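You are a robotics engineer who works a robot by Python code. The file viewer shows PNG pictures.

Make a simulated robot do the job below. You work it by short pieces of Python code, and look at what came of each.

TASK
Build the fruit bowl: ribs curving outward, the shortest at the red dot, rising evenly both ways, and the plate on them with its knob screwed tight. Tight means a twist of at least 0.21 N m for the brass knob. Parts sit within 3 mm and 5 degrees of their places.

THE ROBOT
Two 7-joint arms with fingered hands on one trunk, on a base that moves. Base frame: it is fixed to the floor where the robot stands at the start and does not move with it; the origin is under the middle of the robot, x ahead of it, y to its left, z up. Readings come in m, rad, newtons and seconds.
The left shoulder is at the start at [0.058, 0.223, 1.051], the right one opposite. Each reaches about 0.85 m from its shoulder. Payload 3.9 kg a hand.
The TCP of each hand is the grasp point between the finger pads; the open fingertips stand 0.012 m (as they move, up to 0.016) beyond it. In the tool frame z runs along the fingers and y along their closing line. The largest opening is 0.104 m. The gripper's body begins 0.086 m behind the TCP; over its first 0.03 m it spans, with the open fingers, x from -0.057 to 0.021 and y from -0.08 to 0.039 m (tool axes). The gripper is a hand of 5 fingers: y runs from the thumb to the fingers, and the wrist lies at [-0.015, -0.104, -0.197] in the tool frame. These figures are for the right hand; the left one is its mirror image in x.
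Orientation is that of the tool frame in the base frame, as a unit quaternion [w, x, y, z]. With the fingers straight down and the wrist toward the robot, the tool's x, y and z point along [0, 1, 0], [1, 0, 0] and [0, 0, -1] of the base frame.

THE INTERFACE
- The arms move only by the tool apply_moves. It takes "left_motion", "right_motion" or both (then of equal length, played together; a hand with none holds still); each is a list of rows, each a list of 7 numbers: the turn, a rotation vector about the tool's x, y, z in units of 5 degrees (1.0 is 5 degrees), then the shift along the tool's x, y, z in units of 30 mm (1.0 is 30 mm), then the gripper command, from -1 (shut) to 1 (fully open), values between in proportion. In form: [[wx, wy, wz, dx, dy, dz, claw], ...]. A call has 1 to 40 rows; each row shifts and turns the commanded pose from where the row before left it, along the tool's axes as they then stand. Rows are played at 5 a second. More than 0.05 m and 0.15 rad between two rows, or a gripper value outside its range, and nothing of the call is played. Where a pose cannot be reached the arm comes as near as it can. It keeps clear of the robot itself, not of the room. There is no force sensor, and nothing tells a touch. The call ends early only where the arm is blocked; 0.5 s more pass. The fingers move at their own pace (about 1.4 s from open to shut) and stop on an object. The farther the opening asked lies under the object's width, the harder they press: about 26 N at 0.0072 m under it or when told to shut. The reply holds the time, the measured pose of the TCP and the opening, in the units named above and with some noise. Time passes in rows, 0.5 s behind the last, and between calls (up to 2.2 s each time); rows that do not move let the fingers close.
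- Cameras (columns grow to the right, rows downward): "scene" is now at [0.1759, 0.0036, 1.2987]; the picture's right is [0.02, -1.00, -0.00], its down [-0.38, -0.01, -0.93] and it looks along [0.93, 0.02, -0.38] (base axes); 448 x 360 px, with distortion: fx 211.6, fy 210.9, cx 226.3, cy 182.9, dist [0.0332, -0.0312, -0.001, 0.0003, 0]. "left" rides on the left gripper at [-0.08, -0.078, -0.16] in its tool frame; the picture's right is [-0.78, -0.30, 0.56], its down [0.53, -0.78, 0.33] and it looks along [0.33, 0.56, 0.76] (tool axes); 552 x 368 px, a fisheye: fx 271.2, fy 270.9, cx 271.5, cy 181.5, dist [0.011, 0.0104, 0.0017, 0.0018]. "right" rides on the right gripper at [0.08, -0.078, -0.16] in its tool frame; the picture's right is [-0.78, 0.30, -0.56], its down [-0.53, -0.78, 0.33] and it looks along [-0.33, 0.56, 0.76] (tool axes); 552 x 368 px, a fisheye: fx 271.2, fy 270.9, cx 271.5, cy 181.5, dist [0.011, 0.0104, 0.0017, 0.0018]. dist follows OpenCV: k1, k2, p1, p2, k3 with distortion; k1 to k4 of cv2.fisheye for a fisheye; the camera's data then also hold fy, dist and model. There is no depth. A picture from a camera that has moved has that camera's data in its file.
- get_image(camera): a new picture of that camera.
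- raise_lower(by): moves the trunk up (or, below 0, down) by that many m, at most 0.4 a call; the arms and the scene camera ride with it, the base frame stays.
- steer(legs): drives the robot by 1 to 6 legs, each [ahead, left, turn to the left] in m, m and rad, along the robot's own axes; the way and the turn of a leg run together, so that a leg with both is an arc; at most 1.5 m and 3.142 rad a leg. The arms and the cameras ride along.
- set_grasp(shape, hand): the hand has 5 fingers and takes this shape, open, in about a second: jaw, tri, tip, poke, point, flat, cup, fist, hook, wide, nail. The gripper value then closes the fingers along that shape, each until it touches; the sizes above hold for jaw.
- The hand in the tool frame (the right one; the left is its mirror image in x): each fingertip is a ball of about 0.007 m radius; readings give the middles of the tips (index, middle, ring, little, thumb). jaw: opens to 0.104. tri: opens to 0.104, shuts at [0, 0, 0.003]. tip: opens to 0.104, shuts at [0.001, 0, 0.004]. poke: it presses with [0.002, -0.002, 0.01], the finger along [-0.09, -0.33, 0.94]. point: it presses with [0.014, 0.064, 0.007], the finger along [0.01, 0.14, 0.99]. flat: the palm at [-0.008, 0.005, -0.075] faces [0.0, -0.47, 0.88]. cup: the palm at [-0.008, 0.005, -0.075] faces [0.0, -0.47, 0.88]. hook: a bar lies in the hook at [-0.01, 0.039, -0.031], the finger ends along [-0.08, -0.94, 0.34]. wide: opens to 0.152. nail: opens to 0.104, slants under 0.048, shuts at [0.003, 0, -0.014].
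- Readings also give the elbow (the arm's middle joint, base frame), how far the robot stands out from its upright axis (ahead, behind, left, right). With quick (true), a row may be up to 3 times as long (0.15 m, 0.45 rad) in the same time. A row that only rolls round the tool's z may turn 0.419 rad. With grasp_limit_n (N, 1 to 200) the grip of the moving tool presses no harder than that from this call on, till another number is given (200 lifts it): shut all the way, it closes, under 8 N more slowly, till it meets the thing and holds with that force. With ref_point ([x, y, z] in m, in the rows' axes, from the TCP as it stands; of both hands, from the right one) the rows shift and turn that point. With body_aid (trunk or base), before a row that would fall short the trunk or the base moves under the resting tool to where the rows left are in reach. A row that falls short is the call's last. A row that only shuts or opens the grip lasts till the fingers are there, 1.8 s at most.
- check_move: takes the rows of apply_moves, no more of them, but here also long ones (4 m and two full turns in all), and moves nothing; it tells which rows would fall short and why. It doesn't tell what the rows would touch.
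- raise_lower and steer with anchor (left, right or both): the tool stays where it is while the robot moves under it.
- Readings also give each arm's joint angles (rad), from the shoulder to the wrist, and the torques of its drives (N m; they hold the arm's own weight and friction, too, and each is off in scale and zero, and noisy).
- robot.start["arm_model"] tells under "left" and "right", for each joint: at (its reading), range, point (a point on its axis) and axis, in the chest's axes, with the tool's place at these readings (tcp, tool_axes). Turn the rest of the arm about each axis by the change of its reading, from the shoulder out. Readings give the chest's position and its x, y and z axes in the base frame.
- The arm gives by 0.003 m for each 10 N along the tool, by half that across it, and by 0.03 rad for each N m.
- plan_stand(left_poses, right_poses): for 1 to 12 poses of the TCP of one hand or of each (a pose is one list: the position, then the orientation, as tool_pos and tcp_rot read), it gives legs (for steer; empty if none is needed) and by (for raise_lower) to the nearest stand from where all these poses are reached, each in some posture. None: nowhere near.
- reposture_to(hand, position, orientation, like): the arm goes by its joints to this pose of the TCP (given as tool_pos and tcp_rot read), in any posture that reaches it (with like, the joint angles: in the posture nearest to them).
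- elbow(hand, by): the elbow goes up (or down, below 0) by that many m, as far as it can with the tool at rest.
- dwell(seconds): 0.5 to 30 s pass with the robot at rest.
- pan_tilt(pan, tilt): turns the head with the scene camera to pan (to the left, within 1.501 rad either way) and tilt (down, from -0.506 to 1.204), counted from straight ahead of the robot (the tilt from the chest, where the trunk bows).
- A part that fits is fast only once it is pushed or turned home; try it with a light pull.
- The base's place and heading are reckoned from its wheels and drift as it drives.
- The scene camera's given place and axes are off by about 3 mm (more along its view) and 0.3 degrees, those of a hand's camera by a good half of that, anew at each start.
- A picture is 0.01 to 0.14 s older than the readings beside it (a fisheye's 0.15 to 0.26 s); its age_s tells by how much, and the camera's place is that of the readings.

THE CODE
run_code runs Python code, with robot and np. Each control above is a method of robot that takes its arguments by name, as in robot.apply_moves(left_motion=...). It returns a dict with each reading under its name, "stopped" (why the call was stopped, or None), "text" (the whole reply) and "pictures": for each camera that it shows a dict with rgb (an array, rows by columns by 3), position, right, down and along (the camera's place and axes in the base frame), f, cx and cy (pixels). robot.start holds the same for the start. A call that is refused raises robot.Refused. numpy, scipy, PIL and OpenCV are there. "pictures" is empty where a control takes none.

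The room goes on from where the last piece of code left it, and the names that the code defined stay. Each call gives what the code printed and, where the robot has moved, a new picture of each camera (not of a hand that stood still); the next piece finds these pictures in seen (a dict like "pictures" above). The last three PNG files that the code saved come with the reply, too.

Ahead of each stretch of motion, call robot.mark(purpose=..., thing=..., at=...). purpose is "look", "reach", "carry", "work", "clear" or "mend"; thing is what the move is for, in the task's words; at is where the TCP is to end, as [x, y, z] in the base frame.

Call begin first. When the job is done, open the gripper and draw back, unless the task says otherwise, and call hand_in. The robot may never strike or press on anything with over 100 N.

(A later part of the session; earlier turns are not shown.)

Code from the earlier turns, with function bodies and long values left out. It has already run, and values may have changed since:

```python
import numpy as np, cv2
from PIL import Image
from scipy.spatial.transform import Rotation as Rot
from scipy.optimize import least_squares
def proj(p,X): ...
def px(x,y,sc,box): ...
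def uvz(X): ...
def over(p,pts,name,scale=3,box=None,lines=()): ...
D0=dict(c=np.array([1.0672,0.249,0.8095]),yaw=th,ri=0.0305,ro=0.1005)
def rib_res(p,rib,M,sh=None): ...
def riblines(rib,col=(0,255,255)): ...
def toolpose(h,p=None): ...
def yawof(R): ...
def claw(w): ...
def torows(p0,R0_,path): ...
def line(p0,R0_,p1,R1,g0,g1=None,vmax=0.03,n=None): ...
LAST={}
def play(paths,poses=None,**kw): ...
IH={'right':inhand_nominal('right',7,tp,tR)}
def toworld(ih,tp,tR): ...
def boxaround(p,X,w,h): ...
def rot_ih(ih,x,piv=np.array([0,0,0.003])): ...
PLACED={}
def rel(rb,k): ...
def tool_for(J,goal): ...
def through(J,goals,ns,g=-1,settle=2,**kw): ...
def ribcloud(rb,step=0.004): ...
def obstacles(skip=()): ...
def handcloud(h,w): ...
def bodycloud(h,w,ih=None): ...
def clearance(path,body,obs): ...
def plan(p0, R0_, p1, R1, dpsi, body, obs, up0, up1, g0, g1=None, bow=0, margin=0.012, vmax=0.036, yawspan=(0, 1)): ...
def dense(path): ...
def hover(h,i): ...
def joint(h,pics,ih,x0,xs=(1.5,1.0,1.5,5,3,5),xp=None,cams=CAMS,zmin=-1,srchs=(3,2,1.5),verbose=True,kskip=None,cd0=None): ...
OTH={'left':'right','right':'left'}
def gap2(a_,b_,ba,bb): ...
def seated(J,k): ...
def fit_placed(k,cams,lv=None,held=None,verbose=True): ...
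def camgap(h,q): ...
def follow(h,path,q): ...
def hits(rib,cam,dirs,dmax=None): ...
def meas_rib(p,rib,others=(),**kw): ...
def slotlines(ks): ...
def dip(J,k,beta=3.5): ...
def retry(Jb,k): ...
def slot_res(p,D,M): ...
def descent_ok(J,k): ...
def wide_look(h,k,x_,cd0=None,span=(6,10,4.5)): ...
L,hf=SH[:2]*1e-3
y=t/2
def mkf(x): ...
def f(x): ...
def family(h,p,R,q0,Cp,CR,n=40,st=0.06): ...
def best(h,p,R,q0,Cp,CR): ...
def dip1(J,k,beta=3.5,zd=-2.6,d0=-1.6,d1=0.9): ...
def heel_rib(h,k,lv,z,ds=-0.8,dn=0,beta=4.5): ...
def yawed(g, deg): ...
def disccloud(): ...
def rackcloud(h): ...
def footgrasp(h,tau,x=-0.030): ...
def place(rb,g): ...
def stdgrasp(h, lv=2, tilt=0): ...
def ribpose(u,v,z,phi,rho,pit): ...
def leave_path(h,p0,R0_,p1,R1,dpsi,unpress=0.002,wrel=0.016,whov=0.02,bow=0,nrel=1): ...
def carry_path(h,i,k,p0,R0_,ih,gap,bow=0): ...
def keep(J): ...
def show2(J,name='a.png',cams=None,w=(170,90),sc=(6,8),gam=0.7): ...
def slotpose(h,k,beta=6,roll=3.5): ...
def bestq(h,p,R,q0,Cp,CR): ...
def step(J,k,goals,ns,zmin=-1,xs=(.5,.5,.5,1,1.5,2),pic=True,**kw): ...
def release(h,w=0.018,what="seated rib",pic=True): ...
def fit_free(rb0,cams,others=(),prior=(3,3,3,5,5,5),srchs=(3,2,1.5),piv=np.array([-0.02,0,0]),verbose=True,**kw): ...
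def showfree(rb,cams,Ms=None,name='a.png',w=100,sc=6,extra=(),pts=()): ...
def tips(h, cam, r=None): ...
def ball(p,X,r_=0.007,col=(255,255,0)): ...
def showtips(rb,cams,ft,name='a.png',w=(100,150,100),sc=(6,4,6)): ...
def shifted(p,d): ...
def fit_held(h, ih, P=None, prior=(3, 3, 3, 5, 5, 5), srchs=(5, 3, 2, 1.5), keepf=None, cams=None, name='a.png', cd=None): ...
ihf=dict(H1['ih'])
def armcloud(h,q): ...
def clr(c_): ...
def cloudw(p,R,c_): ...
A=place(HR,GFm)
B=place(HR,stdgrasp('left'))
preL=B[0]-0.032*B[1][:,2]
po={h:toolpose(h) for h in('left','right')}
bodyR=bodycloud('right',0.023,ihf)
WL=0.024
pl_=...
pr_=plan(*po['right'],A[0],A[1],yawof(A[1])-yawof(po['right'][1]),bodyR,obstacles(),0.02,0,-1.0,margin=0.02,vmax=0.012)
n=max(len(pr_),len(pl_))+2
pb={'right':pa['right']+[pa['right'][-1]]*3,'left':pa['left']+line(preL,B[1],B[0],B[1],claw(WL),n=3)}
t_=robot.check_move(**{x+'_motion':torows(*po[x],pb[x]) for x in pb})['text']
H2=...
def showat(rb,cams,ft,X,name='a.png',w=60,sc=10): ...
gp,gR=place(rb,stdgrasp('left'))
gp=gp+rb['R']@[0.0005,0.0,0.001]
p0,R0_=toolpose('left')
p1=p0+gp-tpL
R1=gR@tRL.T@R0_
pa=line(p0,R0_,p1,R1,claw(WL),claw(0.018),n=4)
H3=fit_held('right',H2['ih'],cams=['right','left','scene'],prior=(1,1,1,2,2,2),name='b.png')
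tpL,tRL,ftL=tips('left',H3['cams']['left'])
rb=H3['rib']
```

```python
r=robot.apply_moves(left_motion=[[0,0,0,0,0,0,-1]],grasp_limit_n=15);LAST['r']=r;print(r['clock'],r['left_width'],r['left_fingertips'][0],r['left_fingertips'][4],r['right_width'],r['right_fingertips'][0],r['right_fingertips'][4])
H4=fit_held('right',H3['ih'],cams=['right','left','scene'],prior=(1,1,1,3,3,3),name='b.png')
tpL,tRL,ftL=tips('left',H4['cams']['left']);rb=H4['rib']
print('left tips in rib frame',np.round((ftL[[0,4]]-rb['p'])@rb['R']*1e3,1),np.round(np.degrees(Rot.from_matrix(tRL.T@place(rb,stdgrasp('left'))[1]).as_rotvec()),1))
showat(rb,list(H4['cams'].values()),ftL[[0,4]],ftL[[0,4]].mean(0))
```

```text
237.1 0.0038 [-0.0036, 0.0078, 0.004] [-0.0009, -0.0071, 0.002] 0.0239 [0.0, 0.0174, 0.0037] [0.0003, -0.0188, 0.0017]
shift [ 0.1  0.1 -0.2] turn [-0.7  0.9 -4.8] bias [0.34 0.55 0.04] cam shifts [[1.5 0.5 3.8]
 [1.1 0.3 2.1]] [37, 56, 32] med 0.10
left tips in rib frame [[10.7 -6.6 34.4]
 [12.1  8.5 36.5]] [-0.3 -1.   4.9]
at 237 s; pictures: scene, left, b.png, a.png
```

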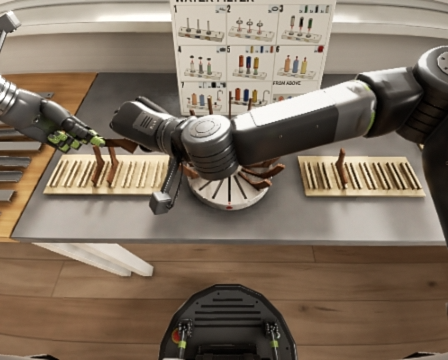

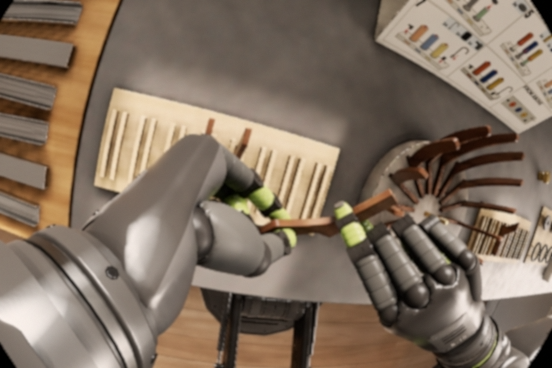

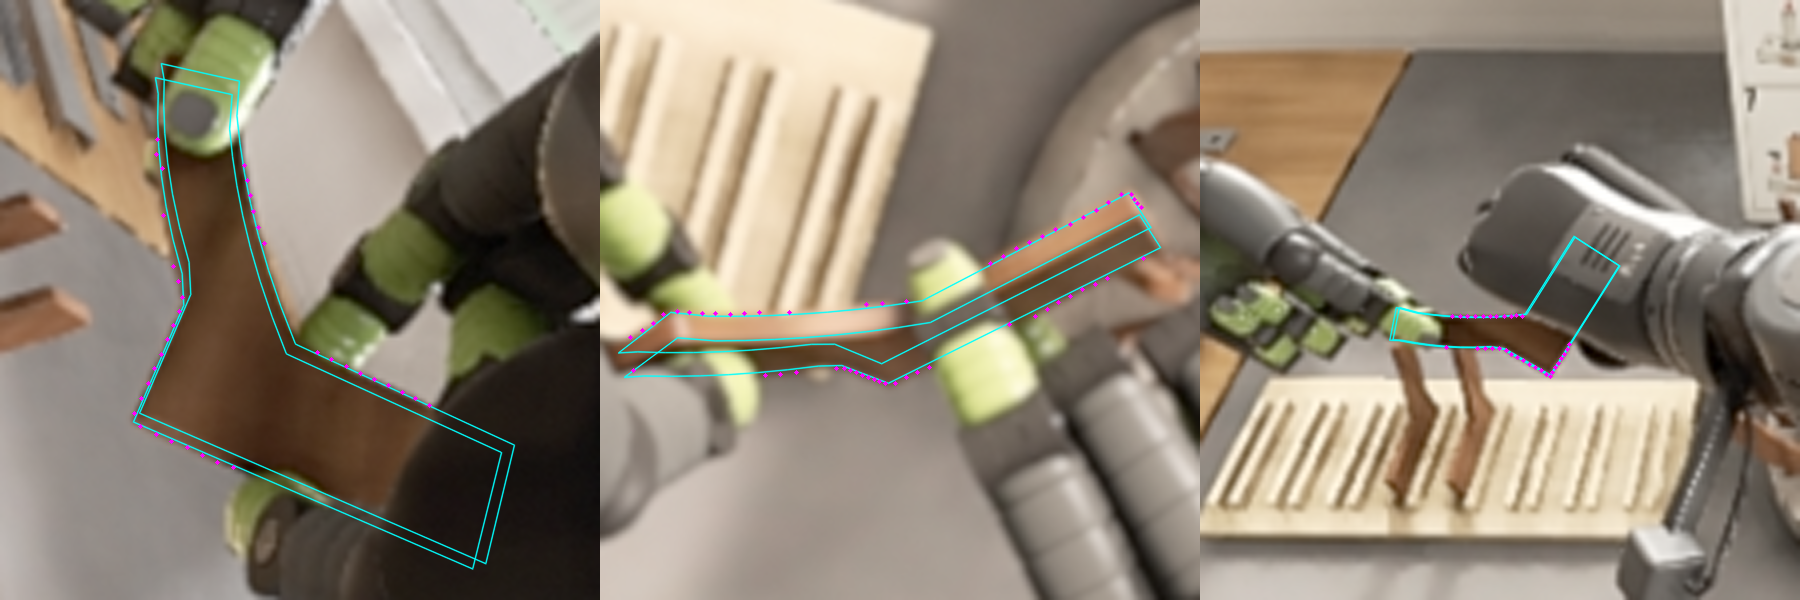

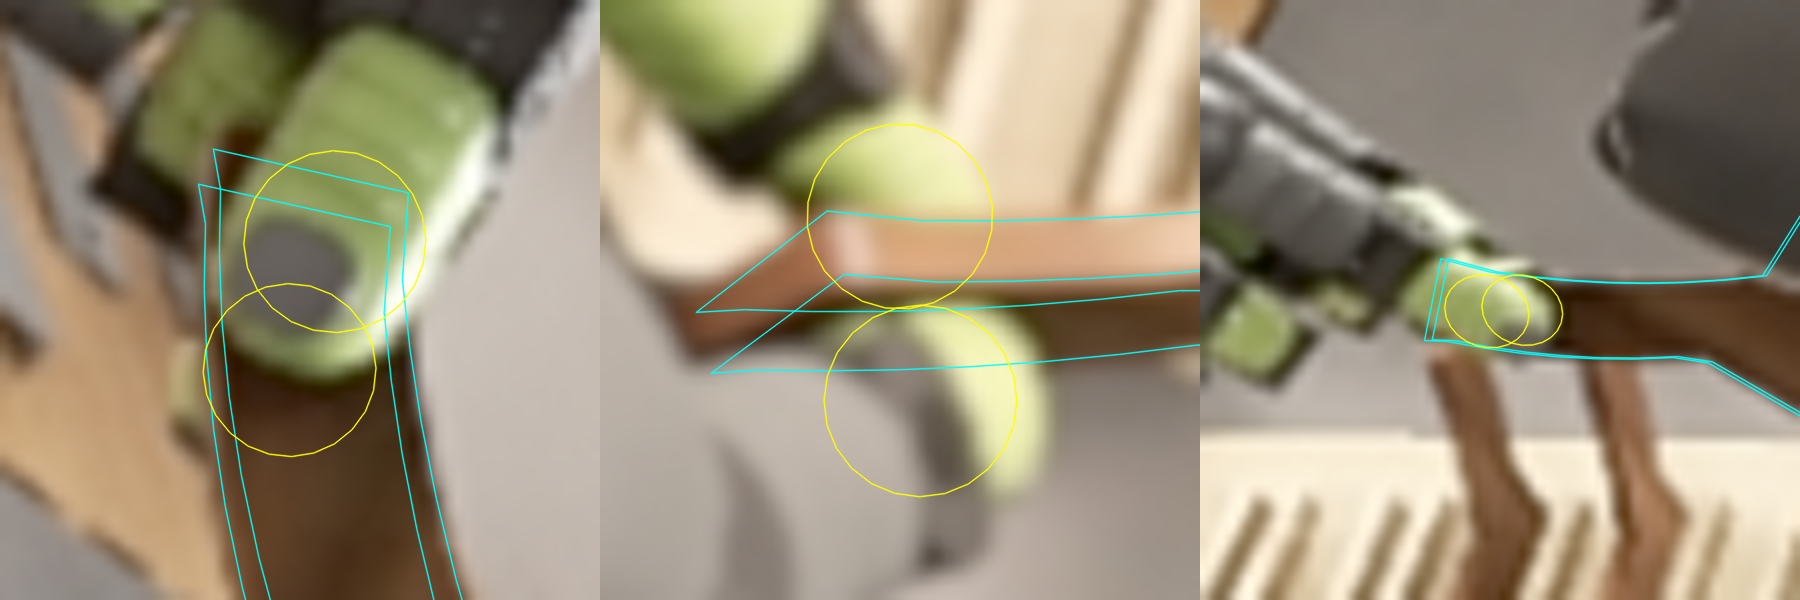

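```python
r=release('right',0.040,"fallen rib of level 2, passed to the left hand",pic=False);print(r['left_fingertips'][0],r['left_fingertips'][4],r['left_width'])
IH['left']=dict(lv=2,p=tRL.T@(rb['p']-tpL),R=tRL.T@rb['R'])
H5=fit_held('left',IH['left'],cams=['left','right','scene'],prior=(1,1,1,4,4,4));IH['left']=H5['ih']
po={h:toolpose(h) for h in('left','right')};ihl=IH['left']
p0,R0_=po['right'];q=p0-0.04*R0_[:,2];p1,R1=hover('right',2)
obs=np.r_[obstacles(),ribcloud(H5['rib'])]
pr_=[(p0+(q-p0)*s,R0_,claw(0.04)) for s in(0.15,0.5)]+plan(q,R0_,p1,R1,yawof(R1)-yawof(R0_),handcloud('right',0.04),obstacles(),0.0,0.003,claw(0.04),claw(0.02),margin=0.025)
goal=heel_rib('left',2,2,12,-1,0,6);Rg=goal['R']@ihl['R'].T;pg=goal['p']-Rg@ihl['p'];bodyL=bodycloud('left',0,ihl)
pl0=plan(*po['left'],pg,Rg,yawof(Rg)-yawof(po['left'][1]),bodyL,obstacles(),0.0,0.01,-1.0,margin=0.016,vmax=0.025)
for dl in range(3,20):
    pl_=[(*po['left'],-1.0)]*dl+pl0;g=gap2(pr_,pl_,handcloud('right',0.04),bodyL)
    if g[dl:].min()>0.05:break
n=max(len(pr_),len(pl_))+2;pa={'right':pr_+[pr_[-1]]*(n-len(pr_)),'left':pl_+[pl_[-1]]*(n-len(pl_))}
print(dl,len(pr_),len(pl_),yawof(R0_),yawof(po['left'][1]),yawof(Rg),'apart',np.round(g*1e3),'\nR clear',np.round(clearance(pr_,handcloud('right',0.04),obstacles())*1e3),'\nL clear',np.round(clearance(dense(pl0),bodyL,np.r_[obstacles(),disccloud()])*1e3))
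print(np.round([uvz(p) for p,_,_ in pr_[::3]],3),np.round([uvz(p) for p,_,_ in pl0[::2]],3))
print([l for l in robot.check_move(**{x+'_motion':torows(*po[x],pa[x]) for x in pa})['text'].split('\n') if 'fingertips' not in l])
```

```text
238.6 [-0.0007, 0.0265, 0.0041] [-0.0002, -0.0275, 0.0029] 0.0407
[-0.0005, 0.0079, 0.0025] [0.0002, -0.0079, 0.0016] 0.0039
shift [1.  0.6 0.1] turn [ 1.  -0.4  1. ] bias [0.45 0.15 0.1 ] cam shifts [[ 0.5  1.  -4.2]
 [-1.  -0.7 -0.7]] [59, 46, 34] med 0.14
5 18 19 72.86181768127977 28.317837385235485 48.77917770948535 apart [  6.  14.  31.  35.  41.  58.  76.  91. 108. 125. 143. 161. 180. 198. 217. 238. 232. 226. 223.] 
R clear [36. 41. 46. 38. 40. 53. 61. 58. 62. 37. 23. 33. 30. 36. 50. 30. 26. 25.] 
L clear [47. 45. 43. 41. 39. 36. 34. 31. 29. 27. 26. 25. 24. 23. 22. 21. 21. 21. 21. 22. 24. 23. 21. 20. 19. 19. 18. 18. 18. 17. 18. 18. 19. 18. 18. 18. 20. 20. 22.
 23. 24. 25. 26. 27. 27. 27. 23. 20. 16. 14. 13. 11. 10.]
[[-0.015  0.194  0.92 ]
 [-0.028  0.148  0.945]
 [-0.018  0.046  0.94 ]
 [-0.007 -0.056  0.934]
 [ 0.003 -0.157  0.924]
 [ 0.013 -0.251  0.884]] [[-0.031  0.254  0.923]
 [-0.04   0.226  0.93 ]
 [-0.051  0.193  0.939]
 [-0.062  0.16   0.947]
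 [-0.072  0.126  0.952]
 [-0.081  0.099  0.923]
 [-0.087  0.082  0.889]]
['every row is in reach']
at 239 s; pictures: scene, right, a.png
```

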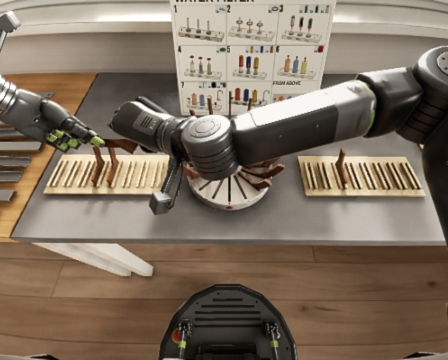

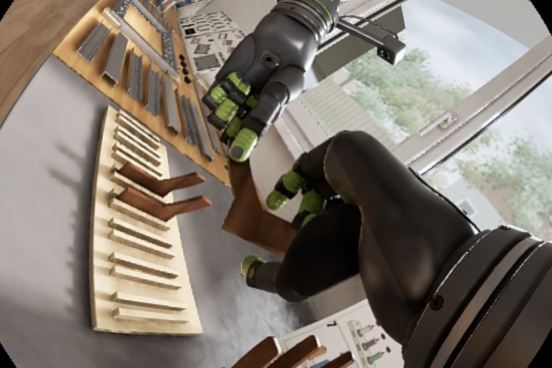

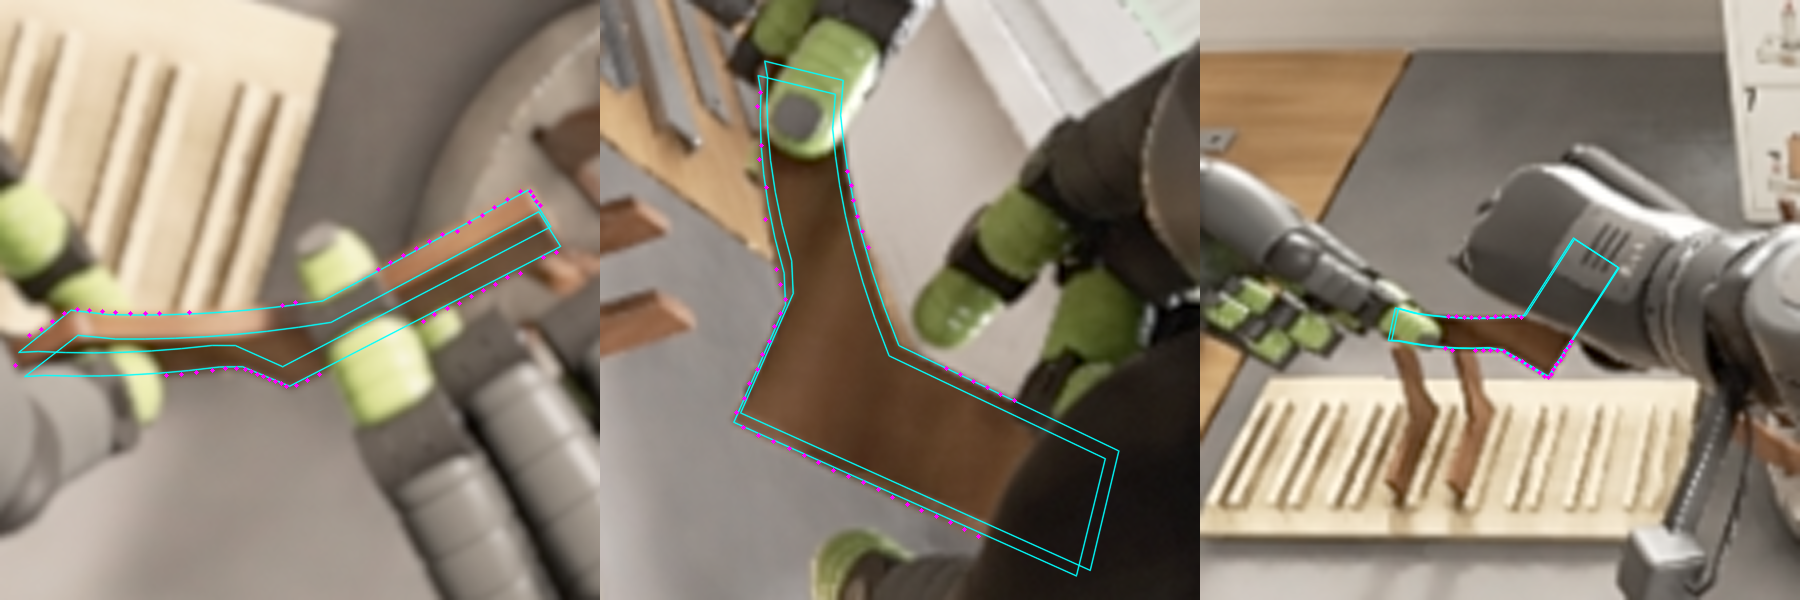

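```python
robot.mark(purpose="carry",thing="rib of level 2",at=pg.tolist())
r=play(pa,po);PSI={'right':90,'left':48};print(r['left_joint angles'],uvz(np.array(r['left_elbow'])),r['right_joint angles'],r['left_fingertips'][0],r['left_fingertips'][4])
Ja=wide_look('left',2,np.zeros(6),span=(4,7,3));show2(Ja);PLACED[-2]=fit_placed(-2,list(Ja['cams'].values()),held=Ja['rib']);keep(Ja)
```

```text
right at [  11.7 -278.   861.1] off mm [-3.68 -1.27 -2.74] deg [ 0.06 -0.1  -0.11] w 0.0211
left at [-87.4  82.2 884. ] off mm [-0.38  1.23  1.68] deg [-0.06  0.15 -0.27] w 0.0039
[2.421, 0.218, -2.047, 2.271, 1.588, -1.504, 2.765] [-0.1596  0.276   1.2485] [2.257, 1.042, -2.267, 1.628, -0.679, 1.087, 1.812] [-0.0021, 0.0072, 0.0031] [0.002, -0.0074, 0.0025]
coarse [ 0.  0.  0. -4. -3. -7.] 0.38
in hand [-0.22  0.36  1.2  -2.23  0.53 -5.28]
  left d [-0.65 -2.09  0.59 -0.02  0.03  0.12] slots 22 rim 30 placed 108 rib 2 med 0.64 bias -0.01
  right d [-0.37 -0.9   0.08  0.04 -0.08  0.05] slots 10 rim 9 placed 62 rib 8 med 0.55 bias -0.09
  scene d [ 0.42 -0.12  0.02 -0.01  0.01  0.01] slots 6 rim 4 placed 31 rib 0 med 9.00 bias 0.00
heel,toe,rot [-0.25 -2.1  12.94] [ 0.33 -8.18 19.32] [-1.78  5.31  5.23]
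placed -2 shift [-0.3 -0.1 -0.9] turn [ 0.4 -1.8 -0.1] [47, 44, 19] med 0.15
at 244 s; pictures: scene, right, left, a.png
```

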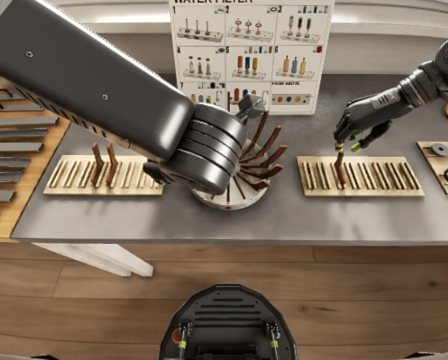

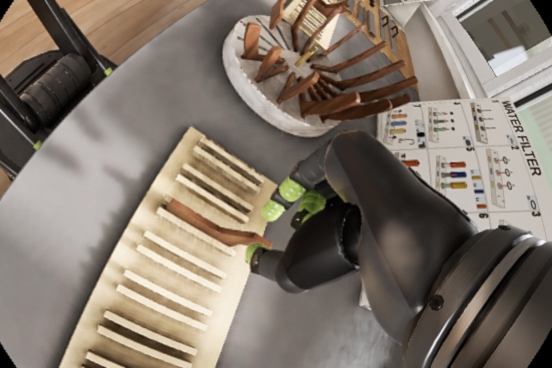

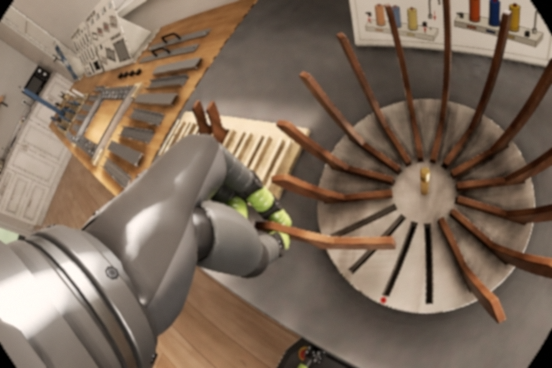

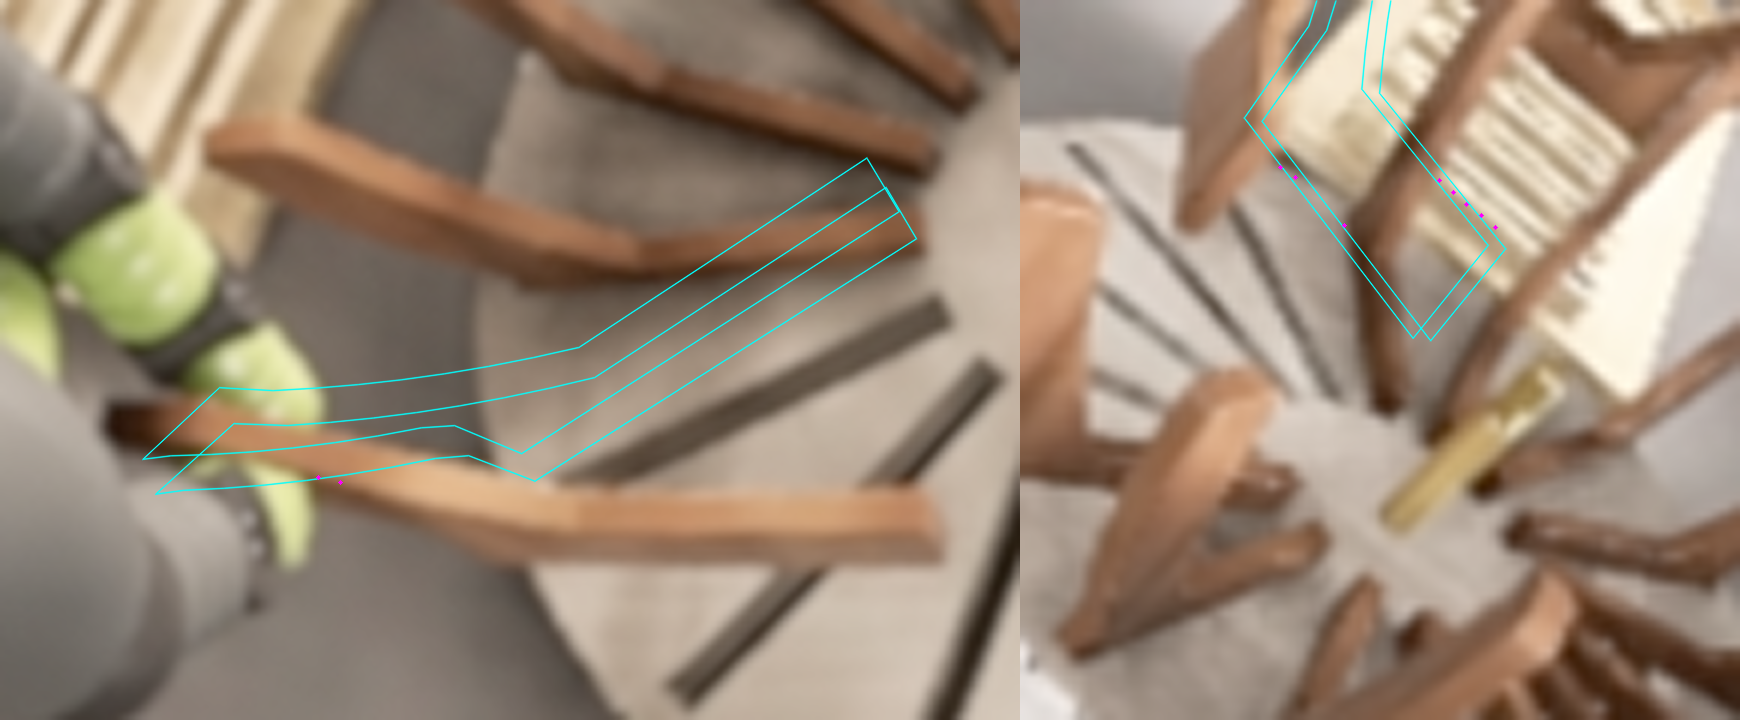

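```python
Ja=wide_look('left',2,np.array([0,0,0,0,0,24.]),cd0=Ja['cd'],span=(8,14,6));show2(Ja);print(LAST['r']['left_fingertips'],LAST['r']['left_width'])
print('tips in rib frame',np.round((np.array(LAST['r']['left_fingertips'])[[0,4]]-Ja['ih']['p'])@Ja['ih']['R']*1e3,1))
```

```text
coarse [ 0.  0.  0.  0.  6. 26.] 0.92
in hand [ 0.05 -0.9  -0.94 -0.72 10.45 24.09]
  left d [-0.62 -2.12  0.73  0.03  0.07  0.15] slots 20 rim 28 placed 110 rib 49 med 0.22 bias 0.40
  right d [-0.22 -0.45 -0.1   0.05 -0.07  0.02] slots 5 rim 9 placed 74 rib 25 med 0.24 bias 0.37
  scene d [ 0.41 -0.13  0.03 -0.03  0.02  0.05] slots 6 rim 4 placed 30 rib 2 med 0.90 bias -0.11
heel,toe,rot [10.87  5.99 12.87] [17.   33.58  6.98] [ -0.79  -4.96 -24.03]
[[-0.0021, 0.0072, 0.0031], [0.0094, -0.0018, -0.0593], [0.0254, -0.0035, -0.0652], [0.0373, -0.0048, -0.0718], [0.002, -0.0074, 0.0025]] 0.0039
tips in rib frame [[14.7 -7.2 34.1]
 [11.6  7.6 34.5]]
at 244 s; pictures: a.png
```

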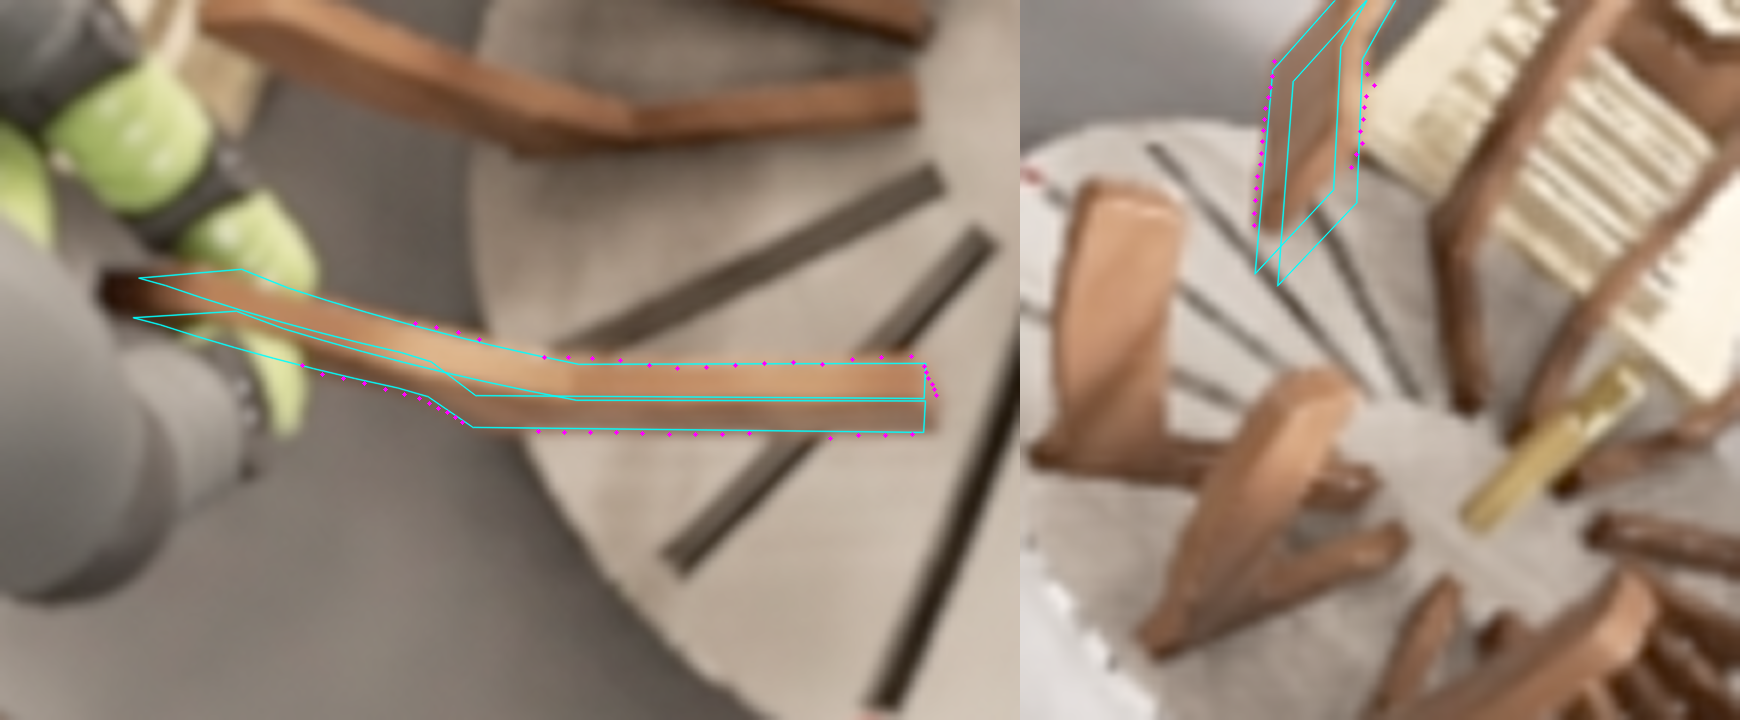

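```python
def multi(h,k,P,starts,cd0,xs=(1.2,1,1.5,5,5,5),**kw):
    out=[]
    for x0 in starts:
        J=joint(h,P,IH[h],np.array(x0,float),xs=xs,cd0=cd0,srchs=(4,2.5,1.5),verbose=False,kskip=k,**kw)
        sc=sum((abs(rib_res(J['cams'][c_],J['rib'],J['MR'][c_])+0.3)<0.6).sum() for c_ in J['cams'] if len(J['MR'][c_]))
        print(x0,np.round(J['x'],1),sc,{c_:(len(J['MR'][c_]),round(float(m),2)) for c_,m in J['med'].items()},*rel(J['rib'],k));out.append((sc,J))
    return max(out,key=lambda o:o[0])[1]
Jb=multi('left',2,Ja['P'],[[0,0,0,0,0,28],[0,0,0,-2,3,27],[0,0,0,1,5,28],[0,0,0,-4,-2,26]],Ja['cd']);show2(Jb)
```

```text
[0, 0, 0, 0, 0, 28] [ 0.4 -0.6 -0.5 -0.6 10.  24.1] 60 {'left': (49, 0.22), 'right': (25, 0.26), 'scene': (1, 0.66)} [10.77  5.93 12.54] [16.9  33.61  7.17] [ -0.68  -4.53 -24.11]
[0, 0, 0, -2, 3, 27] [-0.8 -1.9 -1.  -0.8 10.1 23.9] 64 {'left': (52, 0.21), 'right': (25, 0.29), 'scene': (2, 0.68)} [ 9.51  6.88 13.08] [15.5  34.23  7.62] [ -0.86  -4.56 -23.81]
[0, 0, 0, 1, 5, 28] [-0.9 -1.9 -1.  -0.8 10.1 23.8] 64 {'left': (52, 0.23), 'right': (25, 0.29), 'scene': (2, 0.69)} [ 9.55  6.9  13.1 ] [15.52 34.19  7.55] [ -0.84  -4.65 -23.75]
[0, 0, 0, -4, -2, 26] [ 0.   0.1  1.4 -1.7  6.  26. ] 10 {'left': (22, 0.18), 'right': (11, 0.63), 'scene': (2, 0.45)} [ 6.04  4.98 11.38] [12.92 34.73 10.15] [ -2.12  -0.58 -26.  ]
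at 244 s; pictures: a.png
```

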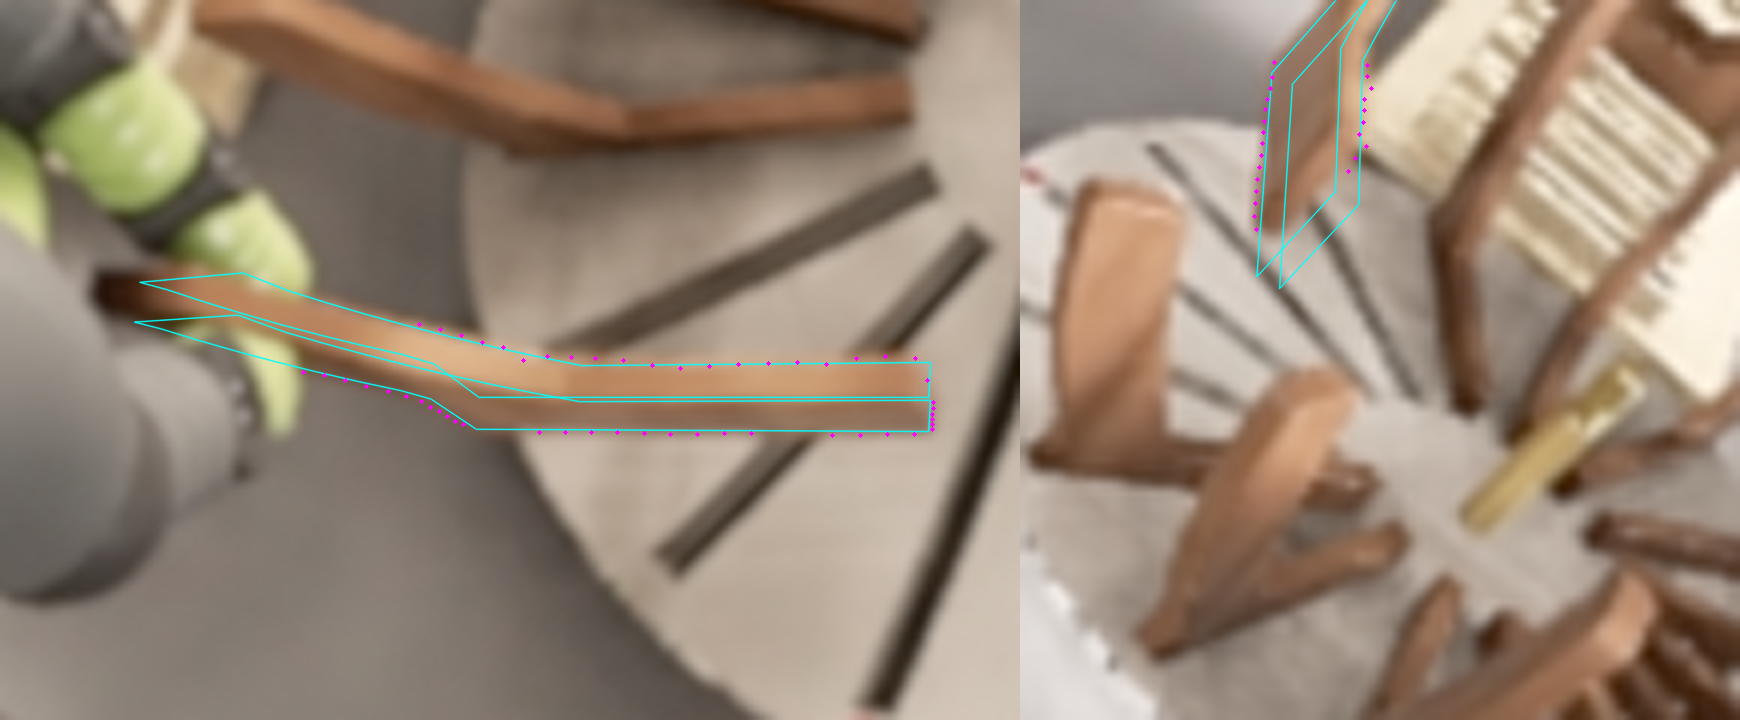

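```python
cl,cr=Jb['cams']['left'],Jb['cams']['right'];X=Jb['rib']['p']+Jb['rib']['R']@[-0.015,0,0.012]
bl_=boxaround(cl,X,170,120);br_=boxaround(cr,X,90,90)
pts=[(cl,px(916,357,6,bl_),[-L,-y,0]),(cl,px(937,431,6,bl_),[-L,y,-hf]),(cl,px(488,432,6,bl_),[0,y,-hf]),(cl,px(568,398,6,bl_),[-0.021,y,0]),(cl,px(568,358,6,bl_),[-0.021,-y,0]),(cl,px(95,306,6,bl_),[0.0248,y,0.047]),
     (cr,px(1255-1020,229,8,br_),[-L,y,-hf]),(cr,px(1278-1020,234,8,br_),[-L,-y,-hf]),(cr,px(1274-1020,64,8,br_),[0,y,-hf]),(cr,px(1357-1020,162,8,br_),[-L,-y,0])]
Q=Rot.from_rotvec(np.radians(Jb['cd']['left'][3:])).as_matrix();tpc,tRc=D0['c']+Q@(Jb['tp']-D0['c'])+Jb['cd']['left'][:3]*1e-3,Q@Jb['tR']
def f(x):
    rb=toworld(rot_ih(IH['left'],x),tpc,tRc);return np.r_[np.concatenate([proj(p,rb['p']+rb['R']@q)-uv for p,uv,q in pts])/0.6,x[:3]/2]
s=least_squares(f,Jb['x']);print(np.round(s.x,1),np.round(s.fun*.6,1))
Jb=multi('left',2,Ja['P'],[np.round(s.x,1)],Ja['cd'],xs=(1,1,1,1.5,1.5,1.5));show2(Jb)
print('tips in rib frame',np.round((np.array(LAST['r']['left_fingertips'])[[0,4]]-Jb['ih']['p'])@Jb['ih']['R']*1e3,1))
```

```text
[ 2.6  1.5 -1.2  2.4  4.7 25.6] [ 0.7  1.5 -0.1  1.7 -0.8 -0.1 -0.4  0.5  0.2  1.1 -1.6 -0.9  1.7  2.   1.7  3.  -0.2  0.9  2.3  0.5  0.8  0.5 -0.3]
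[ 2.6  1.5 -1.2  2.4  4.7 25.6] [ 2.4  0.9  0.   0.8  6.9 24.5] 57 {'left': (51, 0.22), 'right': (25, 0.3), 'scene': (2, 0.87)} [ 9.88  6.35 11.96] [16.05 34.6  10.51] [  0.39  -1.35 -24.58]
tips in rib frame [[12.  -6.6 35.5]
 [ 8.7  8.2 35.6]]
at 244 s; pictures: a.png
```

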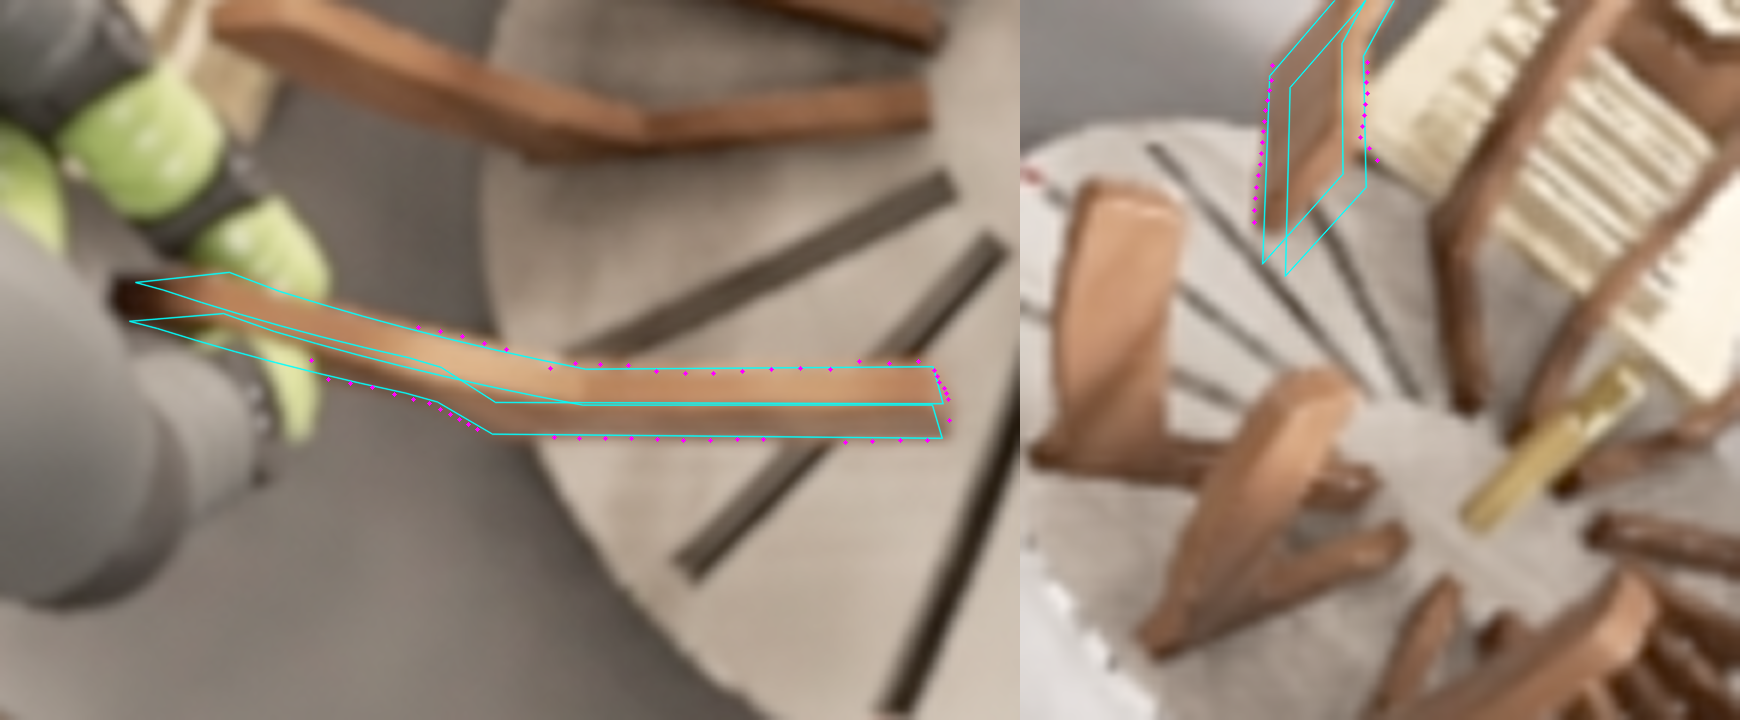

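```python
r=LAST['r'];Cp=np.array(r['chest position']);CR=np.array(r['chest axes']).T
Jb2=dict(Jb,ih=rot_ih(IH['left'],np.array([2.4,1,-0.5,1.2,5,25])))
for be in(6,0,-4):
    p1,R1=tool_for(Jb2,heel_rib('left',2,2,2,-1,0,be));print('beta',be,round(yawof(R1)),np.round(clearance([(p1,R1,0)],handcloud('left',0),obstacles())*1e3))
    for m,j,x,el in family('left',p1,R1,r['left_joint angles'],Cp,CR,n=14,st=0.1)[10::2]:
        if m>-0.15:print('  ',round(m,2),j,np.round(x,2),np.round(el,3))
    print(robot.check_move(left_motion=torows(Jb['tp'],Jb['tR'],line(Jb['tp'],Jb['tR'],p1,R1,-1,n=6)))['text'].split('\n')[0])
```

```text
beta 6 74 [25.]
   -0.14 7 [ 2.26  0.2  -1.98  2.15  1.68 -1.67  3.14] [-0.13   0.268  1.208]
   -0.13 7 [ 2.37  0.15 -2.07  2.15  1.74 -1.55  3.13] [-0.145  0.252  1.236]
   -0.1 7 [ 2.47  0.09 -2.16  2.15  1.79 -1.43  3.1 ] [-0.163  0.233  1.262]
   -0.07 7 [ 2.56  0.02 -2.24  2.15  1.86 -1.3   3.07] [-0.182  0.211  1.284]
   -0.03 7 [ 2.65 -0.05 -2.31  2.15  1.93 -1.18  3.03] [-0.204  0.187  1.302]
   0.03 7 [ 2.73 -0.13 -2.37  2.15  2.01 -1.07  2.97] [-0.226  0.162  1.315]
   0.09 7 [ 2.81 -0.22 -2.43  2.15  2.1  -0.96  2.91] [-0.249  0.136  1.323]
   0.09 3 [ 2.88 -0.3  -2.48  2.15  2.2  -0.87  2.83] [-0.271  0.11   1.327]
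   0.02 2 [ 2.94 -0.38 -2.52  2.15  2.31 -0.78  2.74] [-0.291  0.086  1.326]
every row is in reach
beta 0 74 [22.]
   -0.06 7 [ 2.14  0.19 -1.89  2.05  1.69 -1.84  3.06] [-0.114  0.264  1.175]
   -0.04 7 [ 2.25  0.15 -1.99  2.05  1.75 -1.72  3.04] [-0.126  0.251  1.205]
   -0.01 7 [ 2.35  0.1  -2.08  2.05  1.81 -1.6   3.02] [-0.141  0.236  1.233]
   0.02 7 [ 2.45  0.04 -2.16  2.05  1.87 -1.48  2.98] [-0.159  0.217  1.258]
   0.06 7 [ 2.54 -0.03 -2.24  2.05  1.95 -1.37  2.94] [-0.179  0.195  1.279]
   0.11 7 [ 2.63 -0.1  -2.32  2.05  2.02 -1.25  2.89] [-0.2    0.172  1.296]
   0.17 7 [ 2.71 -0.18 -2.38  2.05  2.11 -1.15  2.83] [-0.222  0.147  1.308]
   0.12 3 [ 2.78 -0.26 -2.44  2.05  2.21 -1.05  2.75] [-0.244  0.122  1.315]
   0.06 2 [ 2.85 -0.34 -2.5   2.05  2.31 -0.96  2.67] [-0.265  0.097  1.318]
   -0.02 2 [ 2.92 -0.42 -2.54  2.05  2.42 -0.89  2.57] [-0.286  0.073  1.317]
every row is in reach
beta -4 73 [20.]
   0.01 7 [ 2.14  0.15 -1.9   1.98  1.72 -1.87  3.  ] [-0.112  0.252  1.174]
   0.03 7 [ 2.24  0.11 -2.    1.98  1.79 -1.75  2.97] [-0.124  0.239  1.204]
   0.06 7 [ 2.34  0.06 -2.09  1.98  1.85 -1.64  2.94] [-0.139  0.223  1.231]
   0.1 7 [ 2.44  0.   -2.17  1.98  1.92 -1.52  2.9 ] [-0.157  0.204  1.255]
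   0.14 7 [ 2.53 -0.07 -2.25  1.98  2.   -1.41  2.86] [-0.176  0.183  1.275]
   0.2 7 [ 2.61 -0.14 -2.33  1.98  2.08 -1.3   2.8 ] [-0.197  0.159  1.291]
   0.17 3 [ 2.69 -0.22 -2.4   1.98  2.17 -1.2   2.74] [-0.219  0.135  1.302]
   0.1 2 [ 2.77 -0.3  -2.46  1.98  2.27 -1.11  2.66] [-0.241  0.11   1.309]
   0.02 2 [ 2.83 -0.38 -2.51  1.98  2.38 -1.02  2.57] [-0.262  0.086  1.311]
   -0.06 2 [ 2.9  -0.46 -2.56  1.98  2.49 -0.95  2.47] [-0.283  0.062  1.309]
every row is in reach
at 244 s; pictures: scene
```

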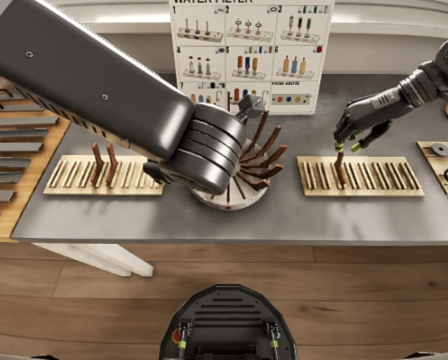

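```python
g2=heel_rib('left',2,2,8,-1,0,4.5)
robot.mark(purpose="mend",thing="rib of level 2 into line with its slot",at=tool_for(Jb2,g2)[0].tolist())
r=through(Jb2,[g2],[7]);print(r['left_joint angles'],uvz(np.array(r['left_elbow'])),r['left_fingertips'][0],r['left_fingertips'][4])
Jc=wide_look('left',2,np.array([2,1,-0.5,1,4,20.]),cd0=Jb['cd'],span=(6,16,4.5));show2(Jc)
```

```text
left at [-83.1  80.3 879. ] off mm [ 0.37 -0.33  0.84] deg [-0.09 -0.24  0.18] w 0.0031
[2.601, -0.007, -2.244, 2.128, 1.922, -1.293, 3.019] [-0.1918  0.2016  1.2968] [-0.0016, 0.0062, 0.0033] [0.0008, -0.0079, 0.0016]
coarse [ 2.   1.  -0.5  3.   5.5 16. ] 0.88
in hand [ 7.09 -1.23  1.76  7.37  0.76  8.68]
  left d [ 0.08 -1.07 -0.47 -0.03  0.04  0.17] slots 21 rim 21 placed 83 rib 30 med 0.54 bias 0.16
  right d [-0.11  0.47  0.02 -0.04 -0.06  0.07] slots 6 rim 8 placed 67 rib 10 med 0.39 bias -0.02
  scene d [ 0.82 -0.03  0.15 -0.    0.    0.04] slots 20 rim 1 placed 13 rib 9 med 0.24 bias 0.14
heel,toe,rot [-5.04  3.64  7.27] [ -1.19 -15.52  19.16] [ 5.8  11.06 15.93]
at 246 s; pictures: scene, left, a.png
```

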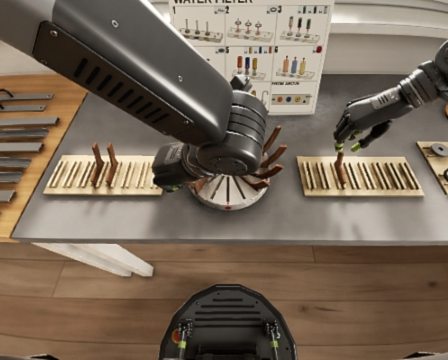

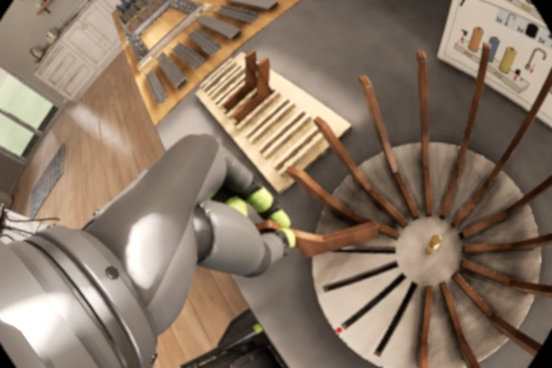

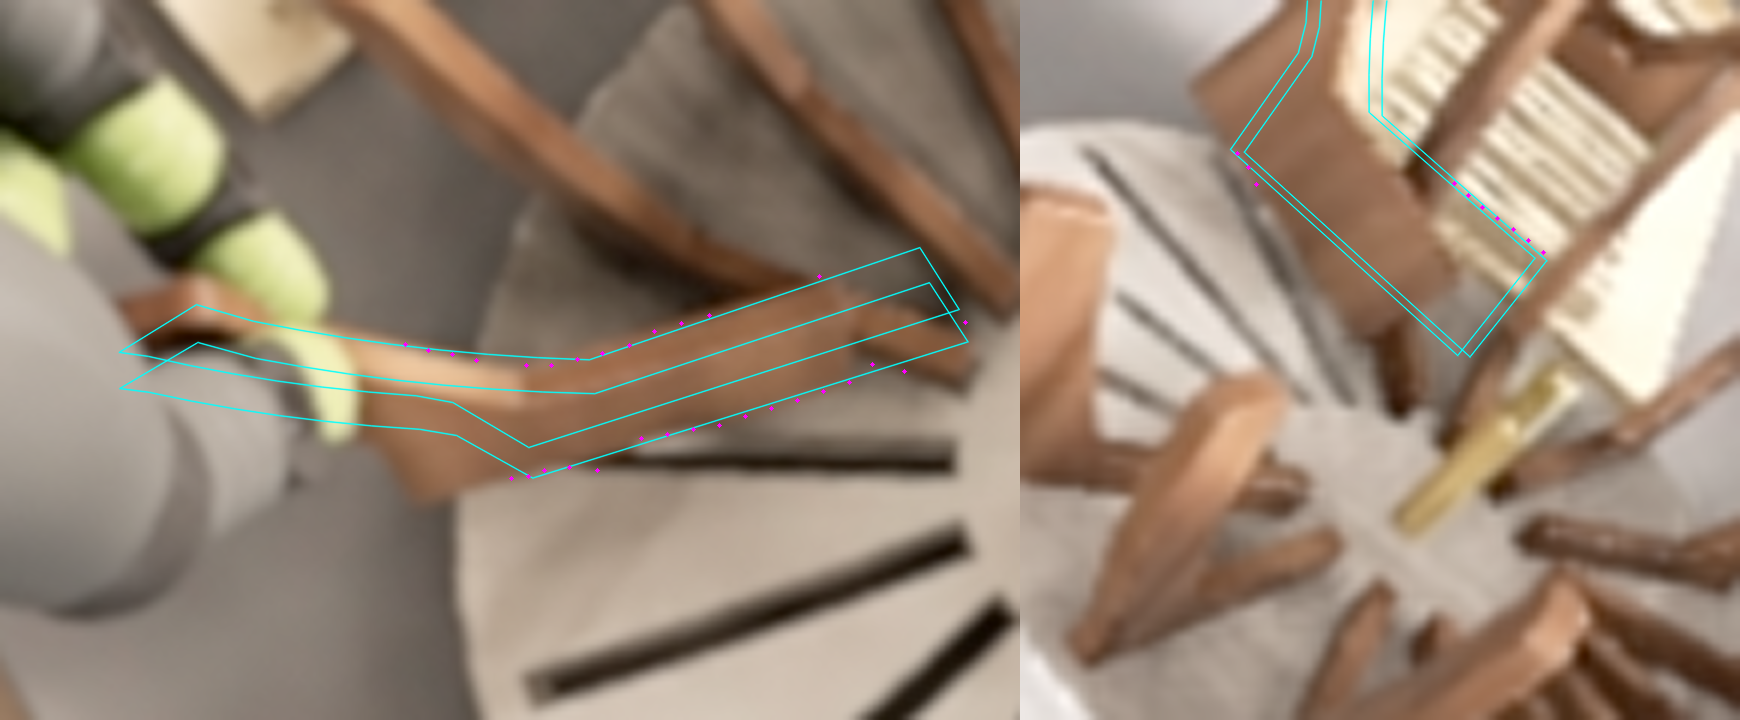

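```python
def corner_fit(J,pts,x0):
    h=J['h'];Q=Rot.from_rotvec(np.radians(J['cd'][h][3:])).as_matrix();tpc,tRc=D0['c']+Q@(J['tp']-D0['c'])+J['cd'][h][:3]*1e-3,Q@J['tR']
    X=J['rib']['p']+J['rib']['R']@[-0.015,0,0.012];o=OTH[h];b0=boxaround(J['cams'][h],X,170,120);b1=boxaround(J['cams'][o],X,90,90)
    ob=[(J['cams'][h],px(a,b,6,b0),q) if a<1020 else (J['cams'][o],px(a-1020,b,8,b1),q) for a,b,q in pts]
    def f(x):
        rb=toworld(rot_ih(IH[h],x),tpc,tRc);return np.r_[np.concatenate([proj(p,rb['p']+rb['R']@q)-uv for p,uv,q in ob])/0.6,x[:3]/2]
    s=least_squares(f,np.array(x0,float));print(np.round(s.x,1),np.round(s.fun*.6,1));return np.round(s.x,1)
x_=corner_fit(Jc,[(418,504,[0,y,-hf]),(525,405,[-0.021,y,0]),(525,367,[-0.021,-y,0]),(838,281,[-L,-y,0]),(1192,90,[0,y,-hf]),(1372,340,[-L,y,-hf]),(1458,268,[-L,-y,0]),(1338,95,[-0.021,-y,0]),(195,275,[0.0085,-y,0.049])],[0,0,0,5,18,10])
Jd=multi('left',2,Jc['P'],[x_],Jc['cd'],xs=(1,1,1,1.5,1.5,1.5));show2(Jd)
print('tips in rib frame',np.round((np.array(LAST['r']['left_fingertips'])[[0,4]]-Jd['ih']['p'])@Jd['ih']['R']*1e3,1),LAST['r']['left_joint torques'])
```

```text
[ 7.3  0.4 -3.8  6.5 16.7  5. ] [ 0.5 -0.7 -0.   0.  -1.2  1.   0.7 -0.4 -0.5 -0.5 -1.2  0.8  1.2  1.2  0.6 -0.3  0.1 -0.1  2.2  0.1 -1.1]
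[ 7.3  0.4 -3.8  6.5 16.7  5. ] [ 6.7  1.6 -4.1  8.  18.3  4.1] 75 {'left': (38, 0.16), 'right': (33, 0.27), 'scene': (25, 0.29)} [12.68  9.26  9.22] [ 17.23 -13.54   0.41] [11.73 -5.53 20.4 ]
tips in rib frame [[ 4.6 -5.2 34.1]
 [ 5.2  9.2 33. ]] [9.78, 1.91, 2.79, -2.45, -0.37, -0.93, -0.14]
at 246 s; pictures: a.png
```

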